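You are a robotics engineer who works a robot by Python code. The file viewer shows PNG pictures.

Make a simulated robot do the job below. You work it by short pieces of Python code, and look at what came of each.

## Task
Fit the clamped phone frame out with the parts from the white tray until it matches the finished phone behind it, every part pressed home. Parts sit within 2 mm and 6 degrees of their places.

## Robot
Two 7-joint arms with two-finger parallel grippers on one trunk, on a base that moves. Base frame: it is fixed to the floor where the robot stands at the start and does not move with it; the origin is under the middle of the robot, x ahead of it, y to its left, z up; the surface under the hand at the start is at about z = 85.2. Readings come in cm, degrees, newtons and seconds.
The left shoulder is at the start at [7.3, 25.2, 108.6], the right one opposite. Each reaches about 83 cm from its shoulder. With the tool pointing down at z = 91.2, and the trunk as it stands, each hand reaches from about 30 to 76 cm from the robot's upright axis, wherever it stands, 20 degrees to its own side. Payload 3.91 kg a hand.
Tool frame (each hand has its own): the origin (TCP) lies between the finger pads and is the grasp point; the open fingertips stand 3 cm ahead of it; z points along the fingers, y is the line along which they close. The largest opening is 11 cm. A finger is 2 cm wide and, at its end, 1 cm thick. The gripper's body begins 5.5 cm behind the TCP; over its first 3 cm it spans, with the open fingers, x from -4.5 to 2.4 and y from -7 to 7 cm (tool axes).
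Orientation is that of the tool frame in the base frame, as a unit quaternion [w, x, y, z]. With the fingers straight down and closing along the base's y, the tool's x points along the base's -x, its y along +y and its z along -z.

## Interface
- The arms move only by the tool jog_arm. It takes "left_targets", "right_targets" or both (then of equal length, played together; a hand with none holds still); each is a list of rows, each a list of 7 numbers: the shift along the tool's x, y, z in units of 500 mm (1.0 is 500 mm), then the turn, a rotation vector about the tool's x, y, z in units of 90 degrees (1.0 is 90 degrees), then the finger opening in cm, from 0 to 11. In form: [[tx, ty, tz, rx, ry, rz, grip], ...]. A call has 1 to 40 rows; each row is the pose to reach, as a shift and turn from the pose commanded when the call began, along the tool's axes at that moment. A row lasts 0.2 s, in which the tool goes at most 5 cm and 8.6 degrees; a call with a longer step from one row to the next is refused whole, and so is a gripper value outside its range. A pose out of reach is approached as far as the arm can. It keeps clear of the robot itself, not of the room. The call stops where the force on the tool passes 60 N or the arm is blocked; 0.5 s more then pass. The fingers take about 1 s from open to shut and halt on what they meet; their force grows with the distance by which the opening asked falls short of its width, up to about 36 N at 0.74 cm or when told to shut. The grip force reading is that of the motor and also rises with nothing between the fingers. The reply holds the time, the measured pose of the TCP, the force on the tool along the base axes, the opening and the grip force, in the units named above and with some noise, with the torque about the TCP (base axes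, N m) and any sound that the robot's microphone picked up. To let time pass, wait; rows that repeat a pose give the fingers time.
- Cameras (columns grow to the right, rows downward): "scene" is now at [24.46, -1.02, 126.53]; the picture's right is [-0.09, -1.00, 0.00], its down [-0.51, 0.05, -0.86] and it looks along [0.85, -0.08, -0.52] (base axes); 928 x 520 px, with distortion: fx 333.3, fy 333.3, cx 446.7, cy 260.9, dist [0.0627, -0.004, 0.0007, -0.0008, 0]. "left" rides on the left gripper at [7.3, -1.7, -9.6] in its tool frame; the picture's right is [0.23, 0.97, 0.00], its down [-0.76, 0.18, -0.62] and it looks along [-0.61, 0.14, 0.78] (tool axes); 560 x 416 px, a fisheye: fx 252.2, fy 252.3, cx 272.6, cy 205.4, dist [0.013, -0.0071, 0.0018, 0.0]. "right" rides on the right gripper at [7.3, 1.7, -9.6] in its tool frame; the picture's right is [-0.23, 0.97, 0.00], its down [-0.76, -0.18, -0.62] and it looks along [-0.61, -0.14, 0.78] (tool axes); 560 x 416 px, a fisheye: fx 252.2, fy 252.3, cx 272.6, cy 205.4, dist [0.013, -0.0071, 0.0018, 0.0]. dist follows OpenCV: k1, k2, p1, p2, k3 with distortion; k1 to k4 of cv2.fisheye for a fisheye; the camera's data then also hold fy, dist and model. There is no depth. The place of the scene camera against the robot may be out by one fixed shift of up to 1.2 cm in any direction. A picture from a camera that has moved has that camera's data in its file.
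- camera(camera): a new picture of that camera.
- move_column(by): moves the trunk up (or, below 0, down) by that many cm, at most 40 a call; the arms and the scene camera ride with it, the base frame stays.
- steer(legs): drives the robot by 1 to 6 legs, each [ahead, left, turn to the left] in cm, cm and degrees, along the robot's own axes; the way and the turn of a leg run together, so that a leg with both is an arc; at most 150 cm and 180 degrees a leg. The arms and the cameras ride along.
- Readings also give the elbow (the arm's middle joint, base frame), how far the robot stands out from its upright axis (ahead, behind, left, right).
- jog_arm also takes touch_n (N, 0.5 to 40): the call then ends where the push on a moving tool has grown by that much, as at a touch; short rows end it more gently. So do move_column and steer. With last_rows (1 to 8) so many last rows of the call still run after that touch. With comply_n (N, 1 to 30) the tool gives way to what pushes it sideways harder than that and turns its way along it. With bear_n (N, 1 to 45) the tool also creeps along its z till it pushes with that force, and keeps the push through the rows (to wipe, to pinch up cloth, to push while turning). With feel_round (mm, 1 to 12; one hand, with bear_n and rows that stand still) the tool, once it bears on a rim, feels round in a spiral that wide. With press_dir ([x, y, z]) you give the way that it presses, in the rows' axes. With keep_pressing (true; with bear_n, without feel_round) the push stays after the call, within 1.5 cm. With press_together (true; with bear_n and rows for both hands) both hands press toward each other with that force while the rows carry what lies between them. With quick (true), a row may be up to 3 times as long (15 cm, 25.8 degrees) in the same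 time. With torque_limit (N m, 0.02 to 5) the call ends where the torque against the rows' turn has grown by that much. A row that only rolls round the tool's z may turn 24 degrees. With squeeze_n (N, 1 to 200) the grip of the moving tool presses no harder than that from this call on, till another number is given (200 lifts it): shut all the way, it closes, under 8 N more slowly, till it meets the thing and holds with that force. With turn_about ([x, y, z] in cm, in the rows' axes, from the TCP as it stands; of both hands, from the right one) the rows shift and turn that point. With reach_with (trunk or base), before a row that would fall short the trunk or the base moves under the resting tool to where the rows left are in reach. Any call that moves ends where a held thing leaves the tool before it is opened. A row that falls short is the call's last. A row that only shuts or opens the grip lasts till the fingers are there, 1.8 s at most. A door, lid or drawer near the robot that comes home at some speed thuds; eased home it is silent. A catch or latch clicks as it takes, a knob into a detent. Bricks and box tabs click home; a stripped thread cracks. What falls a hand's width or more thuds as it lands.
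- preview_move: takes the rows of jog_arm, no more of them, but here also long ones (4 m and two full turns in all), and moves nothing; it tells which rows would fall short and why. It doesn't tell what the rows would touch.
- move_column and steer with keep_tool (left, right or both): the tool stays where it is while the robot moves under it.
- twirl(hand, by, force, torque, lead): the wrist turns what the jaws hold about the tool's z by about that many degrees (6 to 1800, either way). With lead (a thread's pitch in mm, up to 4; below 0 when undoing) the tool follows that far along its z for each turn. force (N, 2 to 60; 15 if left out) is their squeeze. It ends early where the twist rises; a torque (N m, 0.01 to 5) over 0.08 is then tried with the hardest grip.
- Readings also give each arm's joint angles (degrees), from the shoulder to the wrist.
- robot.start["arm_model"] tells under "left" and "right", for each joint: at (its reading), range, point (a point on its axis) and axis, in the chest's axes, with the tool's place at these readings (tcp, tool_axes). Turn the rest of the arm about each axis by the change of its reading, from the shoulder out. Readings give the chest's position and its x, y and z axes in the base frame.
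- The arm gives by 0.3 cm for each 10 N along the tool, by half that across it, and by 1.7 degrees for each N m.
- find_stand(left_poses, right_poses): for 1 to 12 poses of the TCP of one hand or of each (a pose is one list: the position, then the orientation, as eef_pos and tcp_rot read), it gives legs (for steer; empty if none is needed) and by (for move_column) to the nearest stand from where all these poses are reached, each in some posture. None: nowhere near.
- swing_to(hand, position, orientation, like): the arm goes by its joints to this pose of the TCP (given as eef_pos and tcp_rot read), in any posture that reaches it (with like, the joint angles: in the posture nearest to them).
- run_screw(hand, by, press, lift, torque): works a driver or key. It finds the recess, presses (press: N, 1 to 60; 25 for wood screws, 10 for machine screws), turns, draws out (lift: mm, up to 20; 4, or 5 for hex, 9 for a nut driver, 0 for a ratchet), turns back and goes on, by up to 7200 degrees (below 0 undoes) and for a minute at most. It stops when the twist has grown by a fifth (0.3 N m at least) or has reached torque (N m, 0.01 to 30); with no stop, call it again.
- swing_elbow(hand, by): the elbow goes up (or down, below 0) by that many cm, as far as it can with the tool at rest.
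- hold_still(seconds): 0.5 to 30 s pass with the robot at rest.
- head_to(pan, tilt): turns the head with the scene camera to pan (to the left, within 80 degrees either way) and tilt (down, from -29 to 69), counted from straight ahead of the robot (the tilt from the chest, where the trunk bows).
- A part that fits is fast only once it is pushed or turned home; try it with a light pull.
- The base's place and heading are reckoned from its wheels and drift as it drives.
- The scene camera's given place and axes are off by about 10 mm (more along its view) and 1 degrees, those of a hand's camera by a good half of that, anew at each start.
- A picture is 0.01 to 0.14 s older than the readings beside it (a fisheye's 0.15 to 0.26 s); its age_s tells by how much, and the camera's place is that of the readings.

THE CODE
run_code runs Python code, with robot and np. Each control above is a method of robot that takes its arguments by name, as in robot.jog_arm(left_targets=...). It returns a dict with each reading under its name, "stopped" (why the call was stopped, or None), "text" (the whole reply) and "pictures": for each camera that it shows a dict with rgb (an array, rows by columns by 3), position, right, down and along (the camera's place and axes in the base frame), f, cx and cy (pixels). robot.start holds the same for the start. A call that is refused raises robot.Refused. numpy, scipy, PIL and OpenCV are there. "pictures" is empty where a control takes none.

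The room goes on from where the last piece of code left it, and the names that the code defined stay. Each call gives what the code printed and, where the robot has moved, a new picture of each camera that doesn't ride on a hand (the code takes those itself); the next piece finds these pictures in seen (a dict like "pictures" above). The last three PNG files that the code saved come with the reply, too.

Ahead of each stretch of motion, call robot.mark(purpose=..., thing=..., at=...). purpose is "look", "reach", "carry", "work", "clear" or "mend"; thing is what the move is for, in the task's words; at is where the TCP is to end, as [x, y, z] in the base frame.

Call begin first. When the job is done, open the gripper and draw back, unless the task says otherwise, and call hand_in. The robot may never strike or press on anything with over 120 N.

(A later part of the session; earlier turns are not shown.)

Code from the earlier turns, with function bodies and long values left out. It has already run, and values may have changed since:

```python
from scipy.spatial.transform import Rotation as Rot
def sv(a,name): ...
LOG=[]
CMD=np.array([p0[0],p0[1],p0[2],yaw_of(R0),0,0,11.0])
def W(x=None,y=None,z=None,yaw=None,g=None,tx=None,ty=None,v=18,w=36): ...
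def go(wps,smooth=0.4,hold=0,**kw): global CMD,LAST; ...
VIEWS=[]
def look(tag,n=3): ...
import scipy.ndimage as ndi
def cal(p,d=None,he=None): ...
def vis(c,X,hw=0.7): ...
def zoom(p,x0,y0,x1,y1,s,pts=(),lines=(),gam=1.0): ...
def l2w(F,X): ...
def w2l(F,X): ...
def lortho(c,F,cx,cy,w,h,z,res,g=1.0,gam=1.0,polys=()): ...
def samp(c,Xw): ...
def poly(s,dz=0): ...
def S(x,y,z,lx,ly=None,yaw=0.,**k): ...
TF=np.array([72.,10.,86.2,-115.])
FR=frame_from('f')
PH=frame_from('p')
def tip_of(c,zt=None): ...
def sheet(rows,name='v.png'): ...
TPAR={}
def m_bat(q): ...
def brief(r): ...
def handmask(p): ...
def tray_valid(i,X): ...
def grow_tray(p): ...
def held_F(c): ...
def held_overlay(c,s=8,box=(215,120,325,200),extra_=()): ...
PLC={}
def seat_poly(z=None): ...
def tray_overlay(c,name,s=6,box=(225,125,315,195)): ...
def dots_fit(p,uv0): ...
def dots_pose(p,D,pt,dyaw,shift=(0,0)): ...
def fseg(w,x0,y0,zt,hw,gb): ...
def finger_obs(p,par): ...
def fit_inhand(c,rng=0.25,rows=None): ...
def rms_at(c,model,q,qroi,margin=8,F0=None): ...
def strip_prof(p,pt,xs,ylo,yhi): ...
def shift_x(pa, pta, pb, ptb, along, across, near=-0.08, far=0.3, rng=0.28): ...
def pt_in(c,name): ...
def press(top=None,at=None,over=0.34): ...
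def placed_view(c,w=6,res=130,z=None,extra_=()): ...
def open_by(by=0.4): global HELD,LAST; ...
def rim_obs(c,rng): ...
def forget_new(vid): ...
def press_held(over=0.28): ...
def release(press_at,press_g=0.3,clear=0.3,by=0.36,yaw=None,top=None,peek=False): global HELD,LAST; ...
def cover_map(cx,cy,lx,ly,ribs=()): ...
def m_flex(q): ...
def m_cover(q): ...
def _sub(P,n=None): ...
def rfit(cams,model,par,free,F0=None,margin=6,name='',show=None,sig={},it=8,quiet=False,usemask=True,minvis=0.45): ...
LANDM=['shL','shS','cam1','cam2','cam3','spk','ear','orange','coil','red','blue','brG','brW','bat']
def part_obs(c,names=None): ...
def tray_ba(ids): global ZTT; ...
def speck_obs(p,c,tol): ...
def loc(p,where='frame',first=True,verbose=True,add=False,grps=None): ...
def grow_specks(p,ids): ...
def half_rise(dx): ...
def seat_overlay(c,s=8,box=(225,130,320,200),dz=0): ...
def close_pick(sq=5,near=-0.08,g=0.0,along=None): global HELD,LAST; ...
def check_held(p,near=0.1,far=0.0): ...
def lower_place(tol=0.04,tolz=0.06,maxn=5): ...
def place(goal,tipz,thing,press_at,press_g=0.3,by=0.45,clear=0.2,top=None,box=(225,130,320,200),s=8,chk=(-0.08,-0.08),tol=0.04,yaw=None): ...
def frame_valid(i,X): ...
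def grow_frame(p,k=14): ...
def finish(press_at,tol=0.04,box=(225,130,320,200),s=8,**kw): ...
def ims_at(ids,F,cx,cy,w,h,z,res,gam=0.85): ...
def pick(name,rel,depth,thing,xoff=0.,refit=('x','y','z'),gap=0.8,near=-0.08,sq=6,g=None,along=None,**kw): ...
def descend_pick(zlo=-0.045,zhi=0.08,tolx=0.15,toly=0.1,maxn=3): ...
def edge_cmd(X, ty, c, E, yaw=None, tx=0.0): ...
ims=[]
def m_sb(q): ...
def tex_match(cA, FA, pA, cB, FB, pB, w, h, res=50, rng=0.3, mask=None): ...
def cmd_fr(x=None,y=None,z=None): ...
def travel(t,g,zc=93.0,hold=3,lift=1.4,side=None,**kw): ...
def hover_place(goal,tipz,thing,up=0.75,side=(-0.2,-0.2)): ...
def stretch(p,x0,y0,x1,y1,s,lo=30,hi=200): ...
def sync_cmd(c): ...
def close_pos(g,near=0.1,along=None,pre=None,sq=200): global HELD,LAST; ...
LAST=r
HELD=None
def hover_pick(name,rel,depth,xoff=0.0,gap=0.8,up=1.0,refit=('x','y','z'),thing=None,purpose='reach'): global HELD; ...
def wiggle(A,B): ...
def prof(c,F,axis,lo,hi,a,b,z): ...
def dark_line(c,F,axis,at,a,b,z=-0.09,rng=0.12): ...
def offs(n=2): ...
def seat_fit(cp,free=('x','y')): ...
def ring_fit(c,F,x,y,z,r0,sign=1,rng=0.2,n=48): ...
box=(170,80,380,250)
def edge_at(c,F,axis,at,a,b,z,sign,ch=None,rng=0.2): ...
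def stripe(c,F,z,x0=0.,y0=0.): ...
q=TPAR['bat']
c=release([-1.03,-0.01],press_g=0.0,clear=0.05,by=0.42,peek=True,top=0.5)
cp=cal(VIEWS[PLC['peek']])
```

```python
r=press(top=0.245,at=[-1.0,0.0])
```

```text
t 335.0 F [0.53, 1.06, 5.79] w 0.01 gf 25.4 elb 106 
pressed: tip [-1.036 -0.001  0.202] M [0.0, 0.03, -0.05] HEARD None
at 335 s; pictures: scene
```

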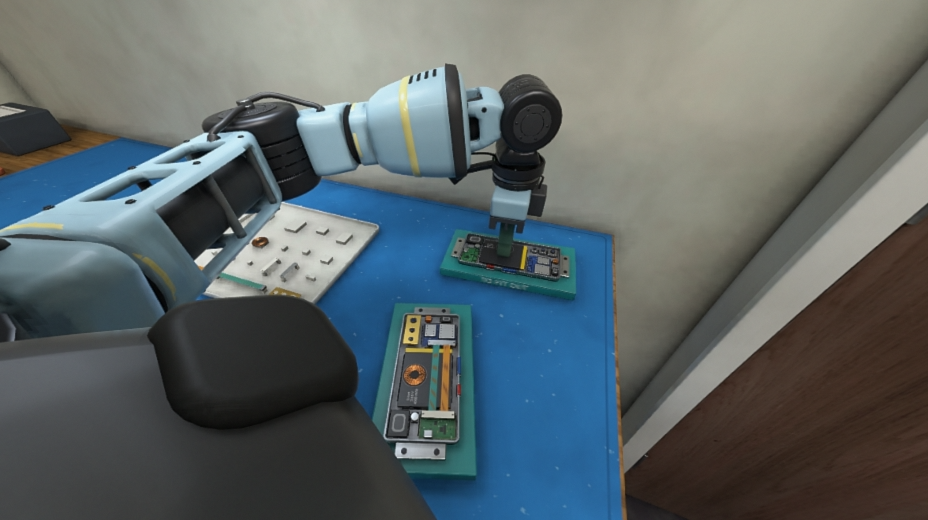

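```python
def more(dz=0.17):
    r=go([W(z=CMD[2]-dz,v=0.5)],smooth=0.2,hold=2)
    p=look('fr'); c=loc(p,verbose=False); print('pressed: tip',w2l(FR,tip_of(c)),'M',r['left_moment'],'HEARD',r.get('heard')); return r
r=more(0.18)
```

```text
t 336.1 F [0.2, 1.21, 7.8] w 0.01 gf 24.5 elb 106 
pressed: tip [-1.036 -0.001  0.2  ] M [-0.02, 0.01, -0.02] HEARD None
at 336 s; pictures: scene
```

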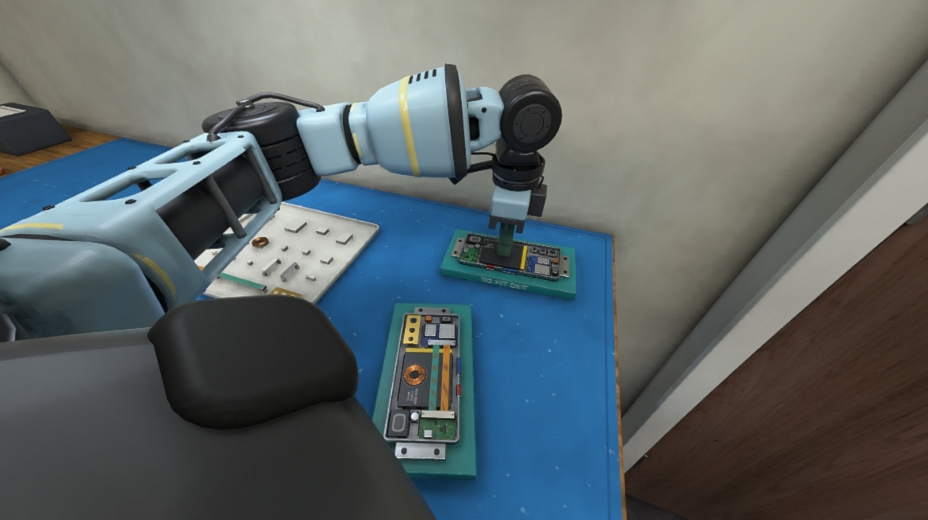

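```python
r=more(0.25)
c=cal(VIEWS[-1]); sv(seat_overlay(c,4,(170,80,380,250)),'v.png')
```

```text
t 337.4 F [0.24, 1.56, 13.13] w 0.01 gf 25.4 elb 106 
pressed: tip [-1.036  0.     0.199] M [0.05, 0.06, -0.02] HEARD None
at 337 s; pictures: scene, v.png
```

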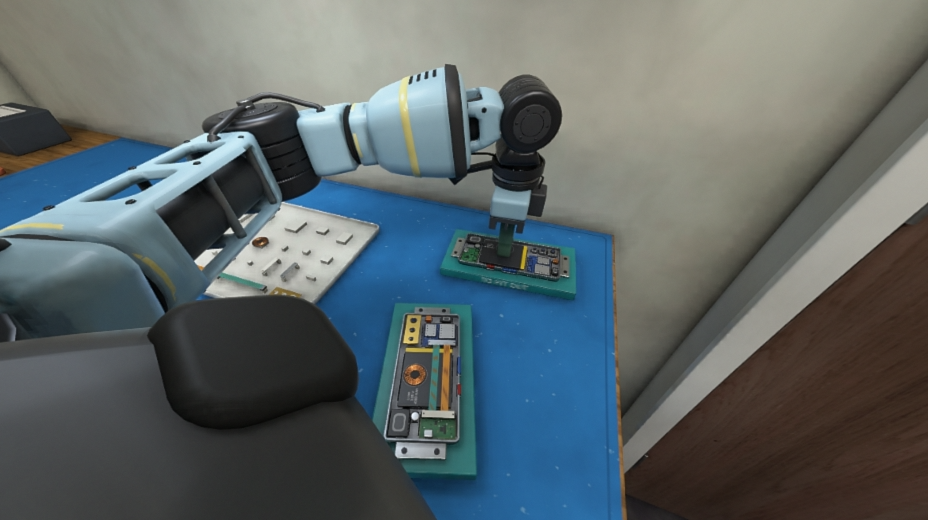

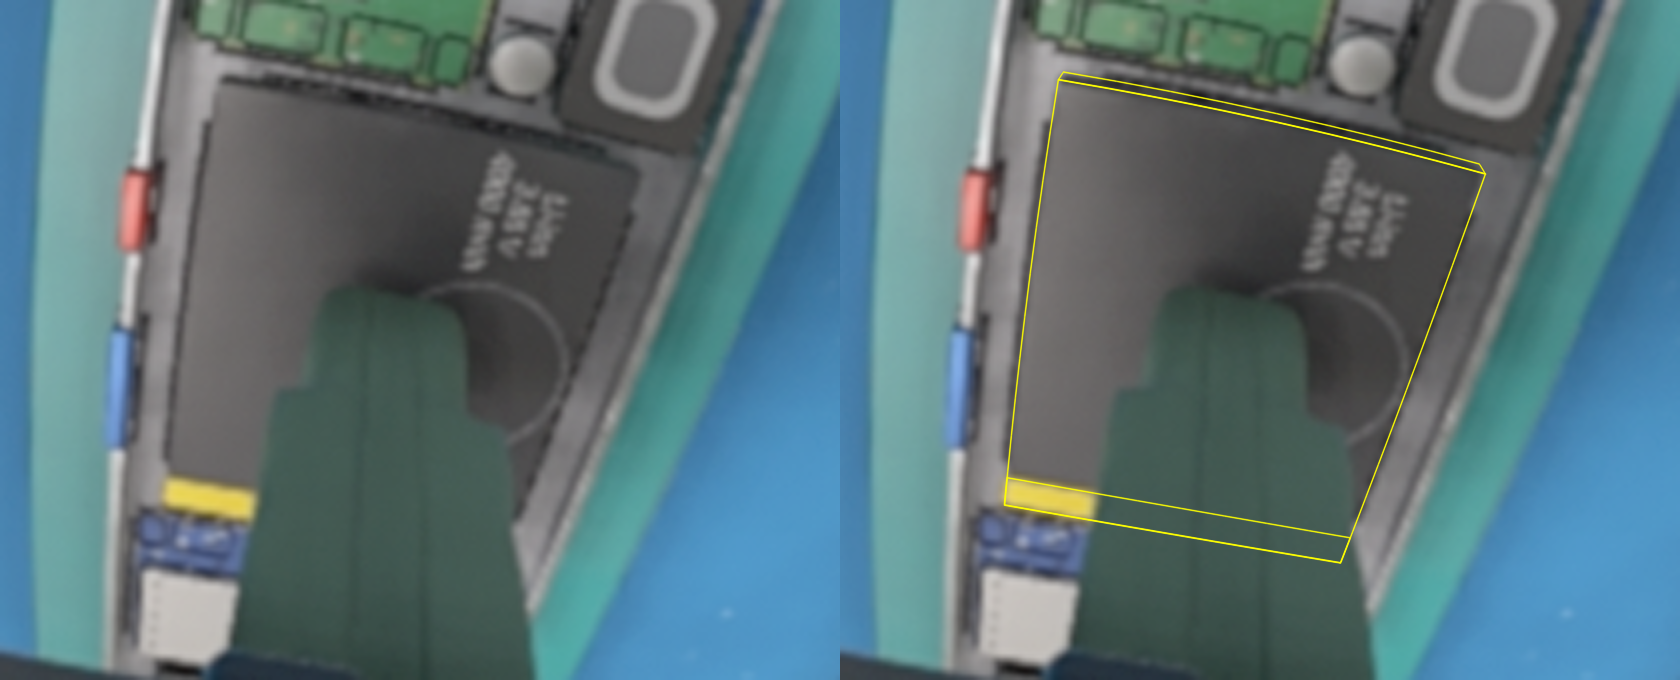

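```python
print([(l['t'],l.get('heard')) for l in LOG if l.get('heard')])
for l in LOG[-6:]: print(l['t'],[x for x in l['text'].split('\n') if x.split(':')[0] not in l or 'heard' in x], l['stopped'])
for i in range(179,len(VIEWS)):
    c=cal(VIEWS[i]); print(i,ring_fit(c,FR,-1.033,1.39,0.24,1.42), '%.3f'%edge_at(c,FR,0,1.98,-2.7,-1.9,0.24,1))
    for j in range(3):
        if vis(cal(VIEWS[j]),l2w(PH,[-3.4,1.3,0.24]),0.2): print('    text',j,tex_match(cal(VIEWS[j]),PH,[-3.5,1.35,0.24],c,FR,[-3.5,1.35,0.24],1.6,1.6),w2l(PH,cal(VIEWS[j])['position']).round(1))
```

```text
[(45.7, 'snap'), (63.1, 'snap'), (87.1, 'snap'), (107.5, 'snap'), (129.3, 'snap'), (150.1, 'snap'), (168.2, 'snap'), (191.5, 'snap'), (215.4, 'snap'), (236.1, 'snap'), (258.3, 'snap'), (301.2, 'snap'), (317.0, 'snap')]
330.0 [] None
331.0 [] None
333.3 [] None
335.0 [] None
336.1 [] None
337.4 [] None
179 (array([-1.016,  1.353,  1.421]), 43, np.float64(0.0046451445305637495)) 1.987
    text 0 [-3.503  1.327  0.921] [-7.2  0.9 18.8]
    text 2 [-3.468  1.354  0.867] [ 4.8  7.9 16.3]
180 (array([-1.016,  1.356,  1.419]), 18, np.float64(0.003967247042136468)) 1.984
    text 0 [-3.501  1.328  0.933] [-7.2  0.9 18.8]
    text 2 [-3.47   1.353  0.878] [ 4.8  7.9 16.3]
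181 (array([-0.931,  1.275,  1.531]), 11, np.float64(0.0024716222554281853)) 1.975
    text 0 [-3.503  1.325  0.925] [-7.2  0.9 18.8]
    text 2 [-3.47   1.352  0.878] [ 4.8  7.9 16.3]
182 (array([-0.948,  1.292,  1.51 ]), 11, np.float64(0.002909014410619637)) 1.975
    text 0 [-3.503  1.325  0.927] [-7.2  0.9 18.8]
    text 2 [-3.47   1.352  0.88 ] [ 4.8  7.9 16.3]
183 (array([-0.967,  1.315,  1.483]), 11, np.float64(0.0034415197645134565)) 1.974
    text 0 [-3.502  1.327  0.927] [-7.2  0.9 18.8]
    text 2 [-3.47   1.353  0.878] [ 4.8  7.9 16.3]
at 337 s; pictures: none, as the robot has not moved
```

```python
r=more(0.42)
```

```text
t 339.1 F [0.33, 2.62, 20.53] w 0.01 gf 25.2 elb 106 
pressed: tip [-1.035  0.001  0.202] M [0.11, 0.04, -0.05] HEARD None
at 339 s; pictures: scene
```

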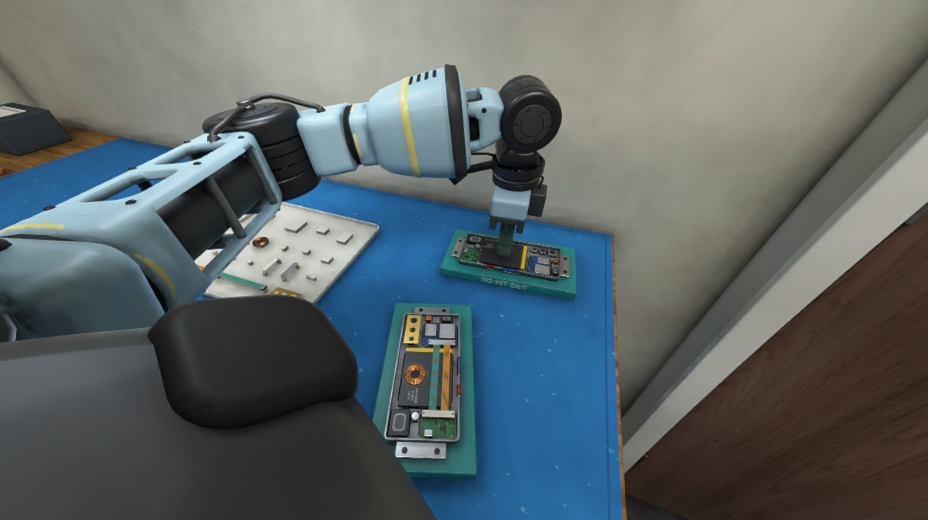

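```python
pB=VIEWS[-1]
robot.mark(purpose="work",thing="battery",at=[float(v) for v in cmd_fr(y=w2l(FR,CMD[:3])[1]+0.25)+[0,0,0.98]])
a=w2l(FR,CMD[:3]); B=cmd_fr(a[0],a[1]+0.28,a[2]+0.98)
r=go([W(z=CMD[2]+0.98,v=2),W(*B,v=0.6)],smooth=0.15,hold=3)
p=look('fr',n=5); c=loc(p,verbose=False); print('tip',w2l(FR,tip_of(c)),'F frame',Rot.from_euler('z',-FR[3],degrees=True).apply(r['left_mean force']),r.get('heard'))
print('text',tex_match(cal(pB),FR,[-3.5,1.35,0.24],c,FR,[-3.5,1.35,0.24],1.6,1.6),'spk',tex_match(cal(pB),FR,[-6.2,2.4,0.3],c,FR,[-6.2,2.4,0.3],1.6,1.6))
```

```text
t 341.0 F [-2.99, 0.71, 3.41] w 0.01 gf 25.2 elb 106 
tip [-1.068  0.192  0.206] F frame [ 0.377 -3.05   3.41 ] None
text [-3.5    1.395  0.961] spk [-6.194  2.402  0.941]
at 341 s; pictures: scene
```

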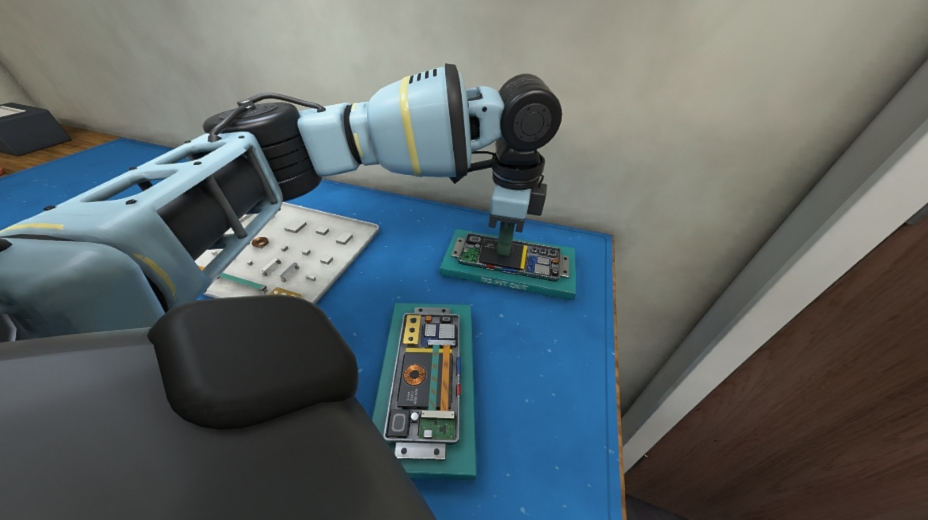

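```python
r=go([W(z=CMD[2]+0.65,v=2)],smooth=0.15,hold=3)
p=look('fr',n=5); c=loc(p,verbose=False); print('tip',w2l(FR,tip_of(c)),r.get('heard'))
print('text',tex_match(cal(pB),FR,[-3.5,1.35,0.24],c,FR,[-3.5,1.35,0.24],1.6,1.6),'spk',tex_match(cal(pB),FR,[-6.2,2.4,0.3],c,FR,[-6.2,2.4,0.3],1.6,1.6))
print(ring_fit(c,FR,-1.033,1.39,0.24,1.42))
for i,l in enumerate(LOG):
    if l.get('heard') or (l.get('left_mean force') and l['left_mean force'][2]>2): print(l['t'],l.get('left_mean force'),l['left_width'],l['left_grip_force'],l.get('heard'))
sv(zoom(c,170,80,380,250,6,gam=0.7),'v.png')
```

```text
t 342.3 F [-0.2, -0.05, 0.21] w 0.01 gf 25.3 elb 106 
tip [-0.994  0.246  0.652] None
text [-3.508  1.398  0.918] spk [-6.195  2.4    0.941]
(array([-1.004,  1.387,  1.438]), 16, np.float64(0.0017362332400749914))
39.0 [-0.03, -0.48, 2.51] 3.59 6.2 None
45.7 [0.63, 0.75, 5.8] 1.15 0.0 snap
60.2 [0.28, -0.21, 2.26] 2.58 0.2 None
63.1 [-0.65, 0.18, 3.33] 2.1 36.1 snap
63.9 [-0.09, 0.84, 2.82] 2.55 0.0 None
81.4 [-0.07, 0.19, 6.22] 1.78 6.5 None
82.5 [0.33, 0.0, 2.59] 1.78 5.8 None
83.3 [0.15, -0.44, 2.39] 2.15 0.1 None
87.1 [2.63, -0.36, 5.87] 0.32 0.1 snap
107.5 [0.11, -1.08, 5.58] 0.0 27.6 snap
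129.3 [-0.02, 0.42, 6.07] 0.3 0.0 snap
150.1 [0.75, -1.37, 7.51] 0.34 0.1 snap
168.2 [0.31, 0.53, 6.22] 0.2 0.1 snap
186.1 [1.91, -0.29, 2.06] 0.81 23.8 None
191.5 [-0.4, 0.88, 5.15] 0.26 0.2 snap
209.1 [-0.08, -1.45, 6.11] 0.29 8.4 None
215.4 [0.72, -1.27, 6.2] 0.0 27.7 snap
236.1 [-1.56, 0.74, 5.73] 0.0 28.5 snap
258.3 [-0.27, 0.8, 5.96] 0.0 25.3 snap
272.0 [-2.4, 0.95, 4.63] 0.68 23.8 None
301.2 [0.1, 1.0, 8.18] 0.01 27.9 snap
317.0 [0.07, 1.48, 6.17] 0.0 26.9 snap
335.0 [0.53, 1.06, 5.79] 0.01 25.4 None
336.1 [0.2, 1.21, 7.8] 0.01 24.5 None
337.4 [0.24, 1.56, 13.13] 0.01 25.4 None
339.1 [0.33, 2.62, 20.53] 0.01 25.2 None
341.0 [-2.99, 0.71, 3.41] 0.01 25.2 None
at 342 s; pictures: scene, v.png
```

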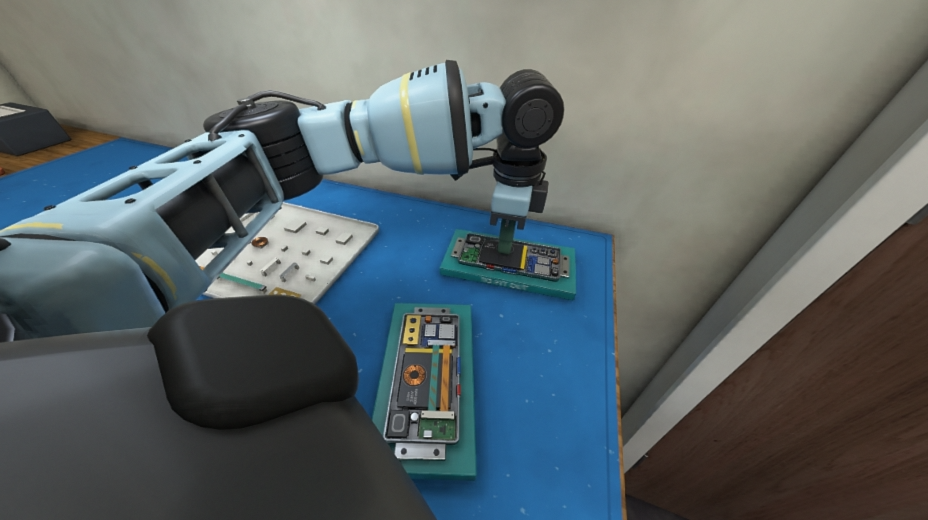

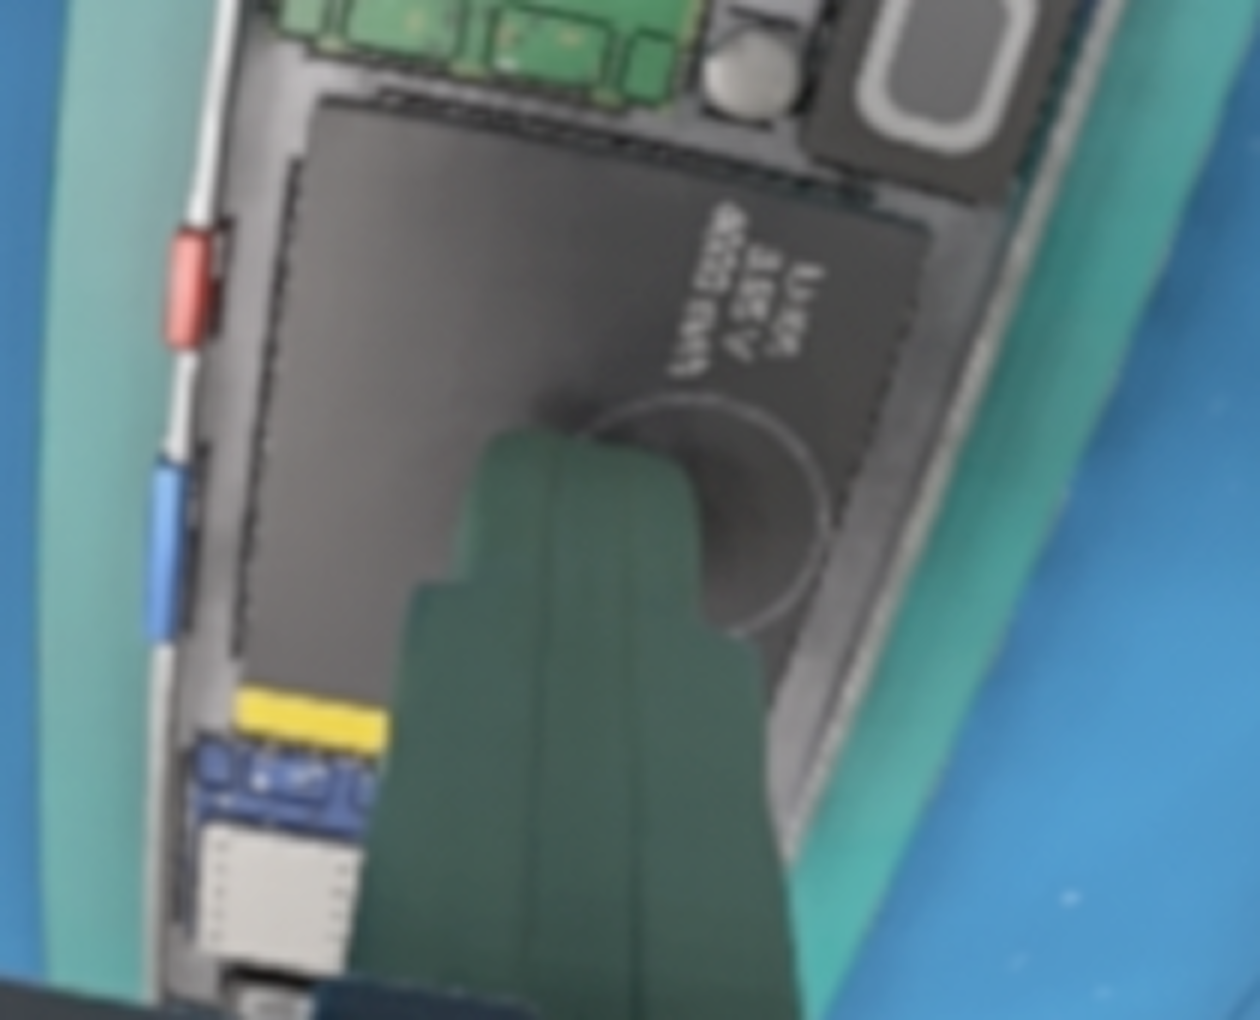

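```python
def press_to(at,top,thing,over=0.34,lift=0.0,clear=0.4,yaw=None,g=None):
    # from wherever the tips are (above the work): over to `at`, then down on `top`
    c=cal(VIEWS[-1]); tip=w2l(FR,tip_of(c)); off=PLC.get('zoff')
    if LAST['left_mean force'][2]<1.2 or off is None: off=PLC['zoff']=CMD[2]-tip[2]      # command height of frame z=0
    d=Rot.from_euler('z',FR[3],degrees=True).apply(np.r_[np.array(at)-tip[:2],0]); t=CMD[:2]+d[:2]
    robot.mark(purpose="work",thing=thing,at=[float(t[0]),float(t[1]),float(off+top)])
    zc=off+top+clear; w=[]
    if CMD[2]<zc-0.05: w.append(W(z=zc,v=3))
    r=go(w+[W(t[0],t[1],max(zc,min(CMD[2],zc+0.1)),yaw=yaw,g=g,v=6),W(z=off+top+0.12,v=2),W(z=off+top-over,v=0.8)],smooth=0.2,hold=2)
    p=look('fr'); c=loc(p,verbose=False); print('pressed: tip',w2l(FR,tip_of(c)),'HEARD',r.get('heard')); return r
r=press_to([1.35,0.0],0.21,'battery',over=0.4)
```

```text
t 344.4 F [0.33, 1.51, 6.09] w 0.01 gf 25.3 elb 106 
pressed: tip [1.256 0.097 0.213] HEARD None
at 344 s; pictures: scene
```

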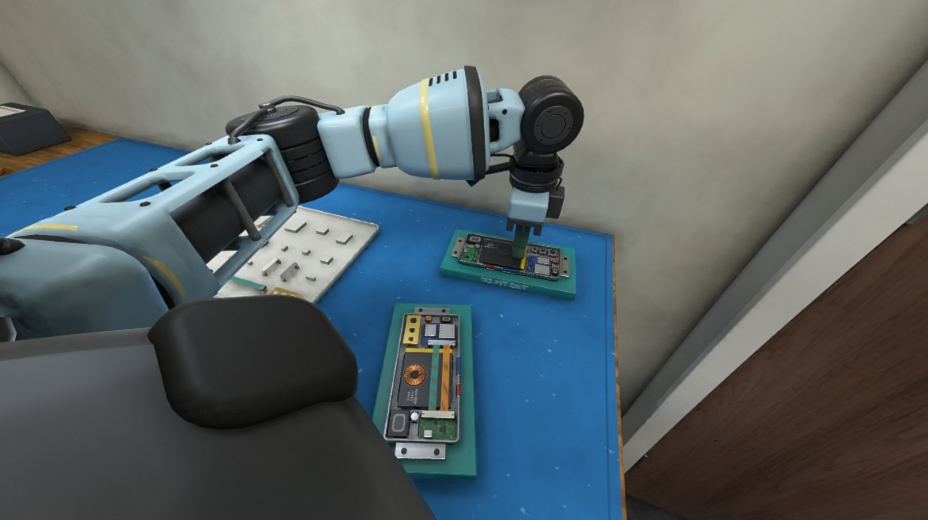

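```python
r=press_to([-3.4,0.0],0.21,'battery',over=0.45)
```

```text
t 347.1 F [0.42, 1.3, 8.64] w 0.01 gf 25.5 elb 106 
pressed: tip [-3.361 -0.063  0.2  ] HEARD None
at 347 s; pictures: scene
```

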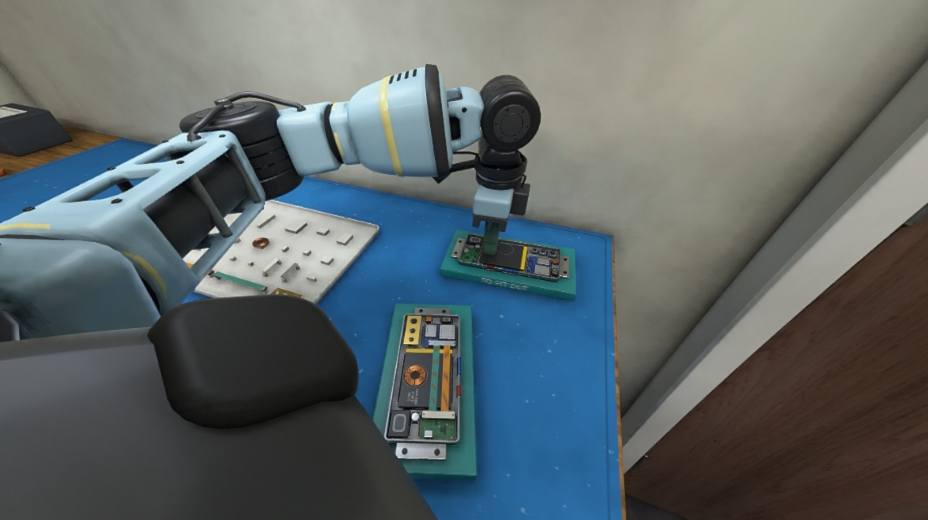

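```python
print('sb')
for i in (136,137,138,152,156,164,169,173,177,179,len(VIEWS)-1):
    c=cal(VIEWS[i])
    if vis(c,l2w(FR,[-6.6,-2.04,0]),0.5): print(i,tex_match(cal(VIEWS[136]),FR,[-6.6,-2.04,-0.03],c,FR,[-6.6,-2.04,-0.03],1.3,1.0),w2l(FR,c['position']).round(1))
print('spk')
for i in (171,177,178,179,183,184,len(VIEWS)-2,len(VIEWS)-1):
    c=cal(VIEWS[i])
    if vis(c,l2w(FR,[-6.33,2.43,0.3]),0.5): print(i,tex_match(cal(VIEWS[171]),FR,[-6.33,2.43,0.3],c,FR,[-6.33,2.43,0.3],1.7,2.1),w2l(FR,c['position']).round(1))
c=cal(VIEWS[0]); print('phone spk',tex_match(cal(VIEWS[171]),FR,[-6.33,2.43,0.3],c,PH,[-6.33,2.43,0.3],1.7,2.1))
print('bat')
for i in range(179,len(VIEWS)):
    c=cal(VIEWS[i]); print(i,tex_match(cal(VIEWS[179]),FR,[-3.5,1.5,0.24],c,FR,[-3.5,1.5,0.24],1.0,1.6),w2l(FR,c['position']).round(1))
sv(np.hstack([lortho(cal(VIEWS[i]),PH,-1.0,0,8.5,11,0.24,75,g=0,gam=0.7) for i in (1,2)]+[lortho(cal(VIEWS[179]),FR,-1.0,0,8.5,11,0.24,75,g=0,gam=0.7)]),'v.png')
```

```text
sb
136 [-6.603 -2.04   0.979] [-13.7  -2.8  13.1]
152 [-6.584 -2.052  0.935] [-12.8  -0.6  13.7]
156 [-6.585 -2.052  0.936] [-13.   -0.6  13.4]
164 [-6.586 -2.052  0.936] [-13.   -0.5  13.6]
169 [-6.58  -2.049  0.948] [-13.3   1.3  13.9]
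173 [-6.583 -2.056  0.955] [-13.5   0.9  13.1]
177 [-6.573 -2.047  0.941] [-8.2 -1.2 13.8]
179 [-6.573 -2.053  0.942] [-8.4 -1.3 13.3]
188 [-6.575 -2.049  0.936] [-10.7  -1.4  13. ]
spk
171 [-6.33   2.429  0.976] [-13.6   1.2  13.2]
177 [-6.335  2.444  0.955] [-8.2 -1.2 13.8]
178 [-6.331  2.439  0.954] [-8.5 -1.3 13.2]
179 [-6.333  2.439  0.956] [-8.4 -1.3 13.3]
183 [-6.334  2.441  0.955] [-8.4 -1.3 13. ]
184 [-6.333  2.442  0.955] [-8.4 -1.3 13. ]
187 [-6.345  2.44   0.952] [-6.1 -1.2 13. ]
188 [-6.337  2.442  0.954] [-10.7  -1.4  13. ]
phone spk [-6.33   2.458  0.951]
bat
179 [-3.5    1.501  0.976] [-8.4 -1.3 13.3]
180 [-3.506  1.5    0.839] [-8.2 -1.2 13.6]
181 [-3.51   1.498  0.894] [-8.4 -1.3 13. ]
182 [-3.509  1.497  0.892] [-8.4 -1.3 13. ]
183 [-3.509  1.499  0.889] [-8.4 -1.3 13. ]
184 [-3.507  1.5    0.889] [-8.4 -1.3 13. ]
185 [-3.513  1.544  0.904] [-8.4 -1.  13. ]
186 [-3.499  1.555  0.87 ] [-8.3 -1.  13.5]
187 [-3.522  1.543  0.899] [-6.1 -1.2 13. ]
188 [-3.483  1.547  0.668] [-10.7  -1.4  13. ]
at 347 s; pictures: v.png
```

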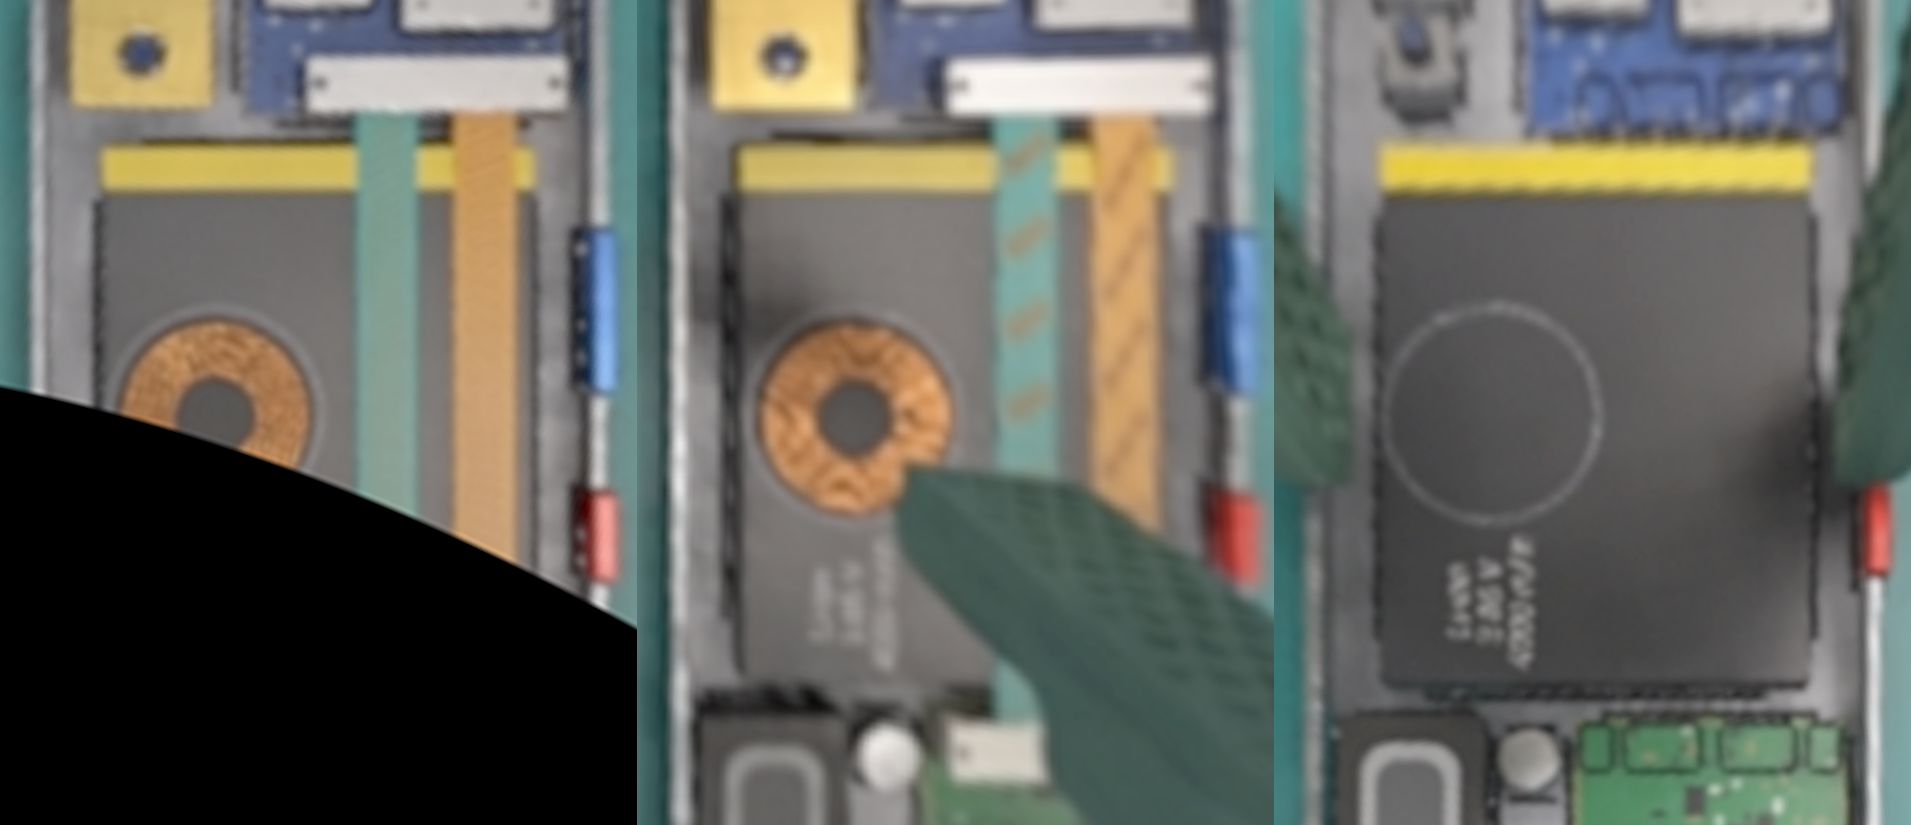

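```python
r=go([W(z=CMD[2]-1.05,v=1.0)],smooth=0.2,hold=2)
p=look('fr'); c=loc(p,verbose=False); print('pressed: tip',w2l(FR,tip_of(c)),'M',r['left_moment'],'HEARD',r.get('heard'))
```

```text
t 349.0 F [0.88, 4.32, 28.81] w 0.01 gf 25.2 elb 106 
pressed: tip [-3.358 -0.066  0.187] M [0.2, 0.04, -0.06] HEARD None
at 349 s; pictures: scene
```

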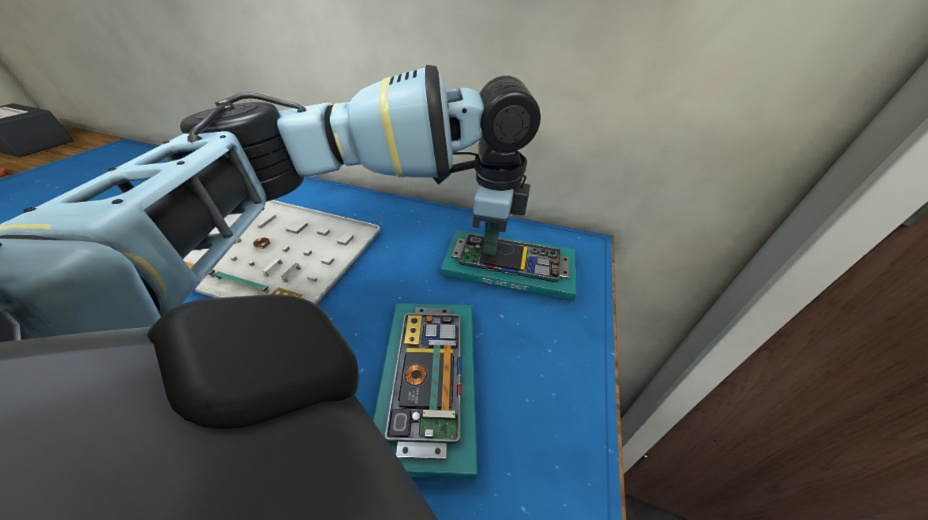

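```python
r=go([W(z=CMD[2]+0.85,v=2.0)],smooth=0.2,hold=0); print(r.get('heard'))
r=robot.hold_still(seconds=5); LAST=r; LOG.append(r); print(r['left_mean force'],r.get('heard'))
p=look('fr'); c=loc(p,verbose=False); print(w2l(FR,tip_of(c)))
print(tex_match(cal(VIEWS[188]),FR,[-3.5,2.2,0.24],c,FR,[-3.5,2.2,0.24],1.6,1.6))
```

```text
t 350.1 F [-2.1, 1.6, 11.0] w 0.01 gf 25.3 elb 106 
None
[-1.69, 1.89, 11.44] None
[-3.362 -0.061  0.207]
[-3.502  2.214  0.949]
at 355 s; pictures: scene
```

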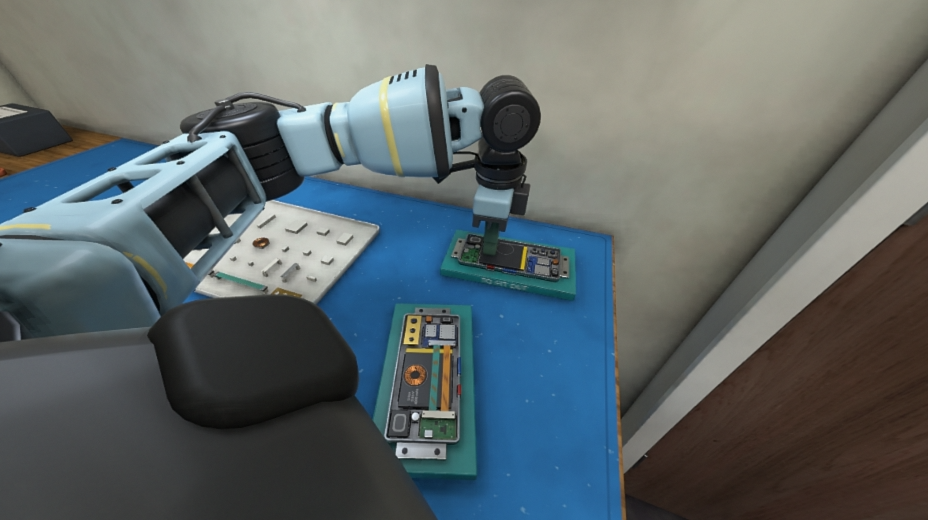

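```python
def tm(i,j,X,w,h): 
    r=tex_match(cal(VIEWS[i]),FR,X,cal(VIEWS[j]),FR,X,w,h,res=80,rng=0.15); return None if r is None else (r-[X[0],X[1],0]).round(3)
print('sb usb', tm(136,137,[-7.25,-0.45,0.2],0.9,0.8), tm(137,138,[-7.25,-0.45,0.2],0.9,0.8), tm(138,152,[-7.25,-0.45,0.2],0.9,0.8))
print('clamp screw', tm(136,137,[-9.3,1.3,0],1,1), tm(137,138,[-9.3,1.3,0],1,1))
print('rib sbL/spR', tm(137,138,[-7.2,1.3,-0.1],0.6,0.8))
print('spk', tm(171,172,[-7.1,2.43,0.3],1.6,0.5), tm(172,173,[-7.45,2.43,0.3],2.2,0.4))
print('red', tm(123,124,[-3.1,-3.78,0.33],0.7,0.4), tm(122,177,[-2.7,-3.78,0.33],0.8,1.4),tm(122,191,[-2.7,-3.78,0.33],0.8,1.4))
ims=[lortho(cal(VIEWS[i]),FR,-2.63,-3.7,1.4,2.0,0.33,200,g=0,gam=0.7,polys=[poly(S(-2.635,-3.775,0.33,1.2,0.3))]) for i in (122,123,124,136,177,183)]
ims2=[lortho(cal(VIEWS[i]),FR,-5.62,0.86,1.4,1.6,0.2,200,g=0,gam=0.7,polys=[poly(S(-5.622,0.86,0.2,0.8,0.8))]) for i in (163,177,179,183,187,191)]
sheet([np.hstack(ims),np.hstack(ims2)])
```

```text
sb usb [-0.002  0.029  0.857] [-0.021 -0.024  0.821] [ 0.005 -0.06   0.911]
clamp screw [0.007 0.011 0.954] [-0.006  0.021  0.957]
rib sbL/spR [ 0.035 -0.001  0.957]
spk [-0.014 -0.03   0.738] [-0.063  0.01   0.664]
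Traceback (most recent call last):
  File "code171", line 7, in <module>
    print('red', tm(123,124,[-3.1,-3.78,0.33],0.7,0.4), tm(122,177,[-2.7,-3.78,0.33],0.8,1.4),tm(122,191,[-2.7,-3.78,0.33],0.8,1.4))
                                                                                              ~~^^^^^^^^^^^^^^^^^^^^^^^^^^^^^^^^^^^
  File "code171", line 2, in tm
    r=tex_match(cal(VIEWS[i]),FR,X,cal(VIEWS[j]),FR,X,w,h,res=80,rng=0.15); return None if r is None else (r-[X[0],X[1],0]).round(3)
                                       ~~~~~^^^
IndexError: list index out of range
at 355 s; pictures: none, as the robot has not moved
```

```python
n=len(VIEWS)-1
ims=[lortho(cal(VIEWS[i]),FR,-2.63,-3.7,1.4,2.0,0.33,200,g=0,gam=0.7,polys=[poly(S(-2.635,-3.775,0.33,1.2,0.3))]) for i in (122,123,124,136,177,n)]
ims2=[lortho(cal(VIEWS[i]),FR,-5.62,0.86,1.4,1.6,0.2,200,g=0,gam=0.7,polys=[poly(S(-5.622,0.86,0.2,0.8,0.8))]) for i in (163,177,179,183,187,n)]
sheet([np.hstack(ims),np.hstack(ims2)])
print(tm(122,136,[-2.7,-3.78,0.33],0.6,1.4),tm(122,177,[-2.7,-3.78,0.33],0.6,1.4),tm(122,n,[-2.7,-3.78,0.33],0.6,1.4))
```

```text
[-0.003  0.053  0.421] None [0.    0.029 0.348]
at 355 s; pictures: v.png
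```

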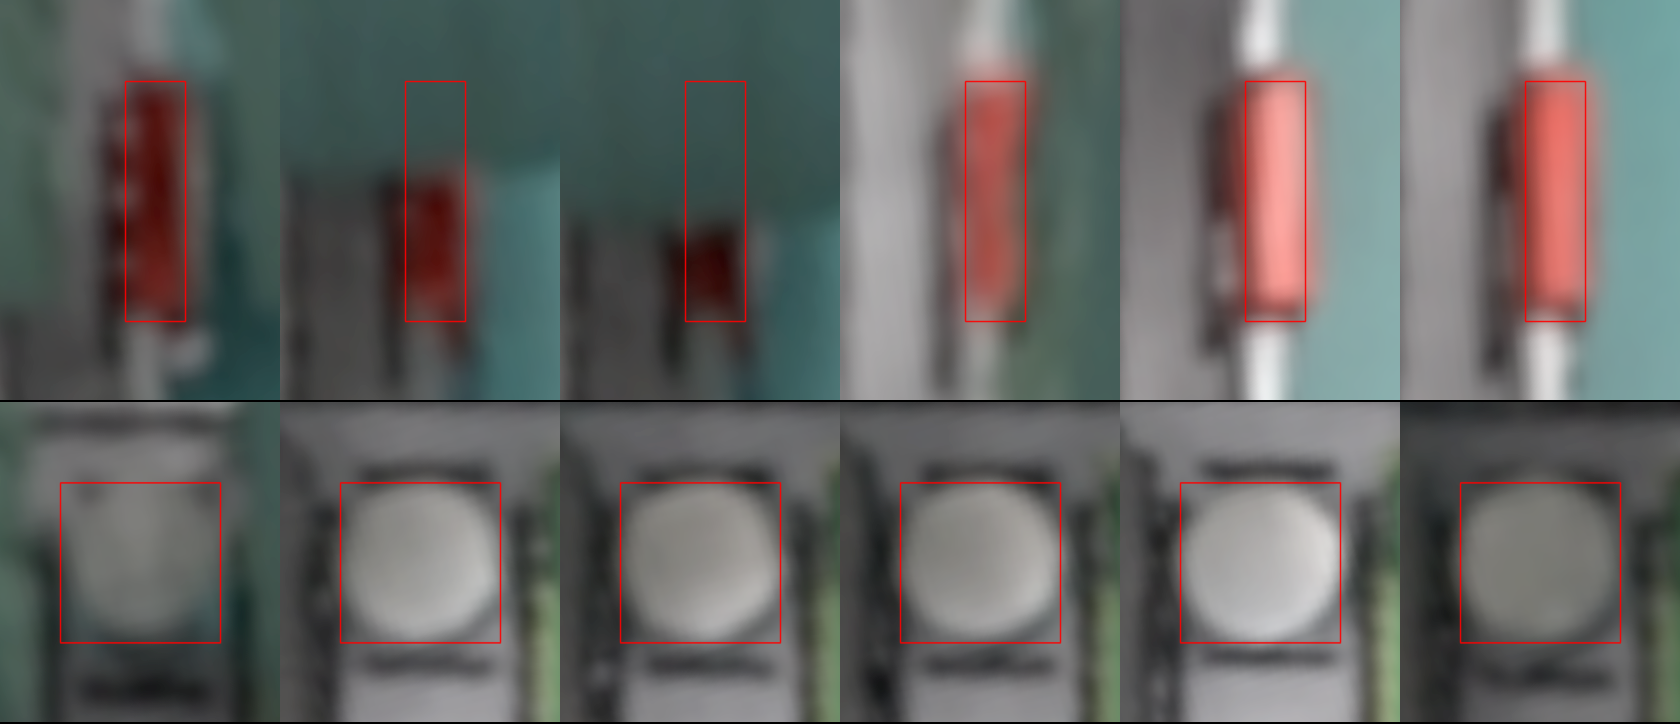

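```python
cover_map(-1.033,-0.012,7.2,5.8,['batL','batR','batT','batB'])
def views_on(X,n=5,minid=0,maxid=999,dmax=16.5):
    L=[]
    for v in VIEWS:
        if v['tag']=='fr' and 'd' in v and minid<=v['id']<=maxid:
            c=cal(v); d=np.linalg.norm(l2w(FR,X)-c['position'])
            if d<dmax and all(vis(c,l2w(FR,np.array(X)+[a,b,0]),0.2) for a in(-0.5,0.5) for b in(-1.7,0,1.7)): L.append((d,v['id'],w2l(FR,c['position'])))
    L.sort(key=lambda a:a[0]); out=[]
    for d,i,p_ in L:
        if all(np.linalg.norm(p_-q_)>1.5 for _,q_ in out): out.append((i,p_))
    print([(i,p_.round(1).tolist()) for i,p_ in out[:n]]); return [i for i,_ in out[:n]]
vs=views_on([-5.4,-1.54,0],4,139); vm=views_on([3.36,-1.54,0],4,22,176)
sheet([np.hstack([lortho(cal(VIEWS[i]),FR,x,-1.54,4.2,1.5,0.0,200,g=0.5,gam=0.7) for i in vv[k:k+2]]) for x,vv in ((-5.4,vs),(3.36,vm)) for k in (0,2) if vv[k:k+2]])
```

```text
[(187, [-6.1, -1.2, 13.0]), (184, [-8.4, -1.3, 13.0]), (189, [-10.7, -1.4, 13.0])]
[(50, [-0.7, -1.0, 13.0]), (62, [-0.1, -3.2, 13.1]), (73, [-0.6, 1.0, 13.2]), (81, [-2.2, 1.0, 13.1])]
at 355 s; pictures: v.png
```

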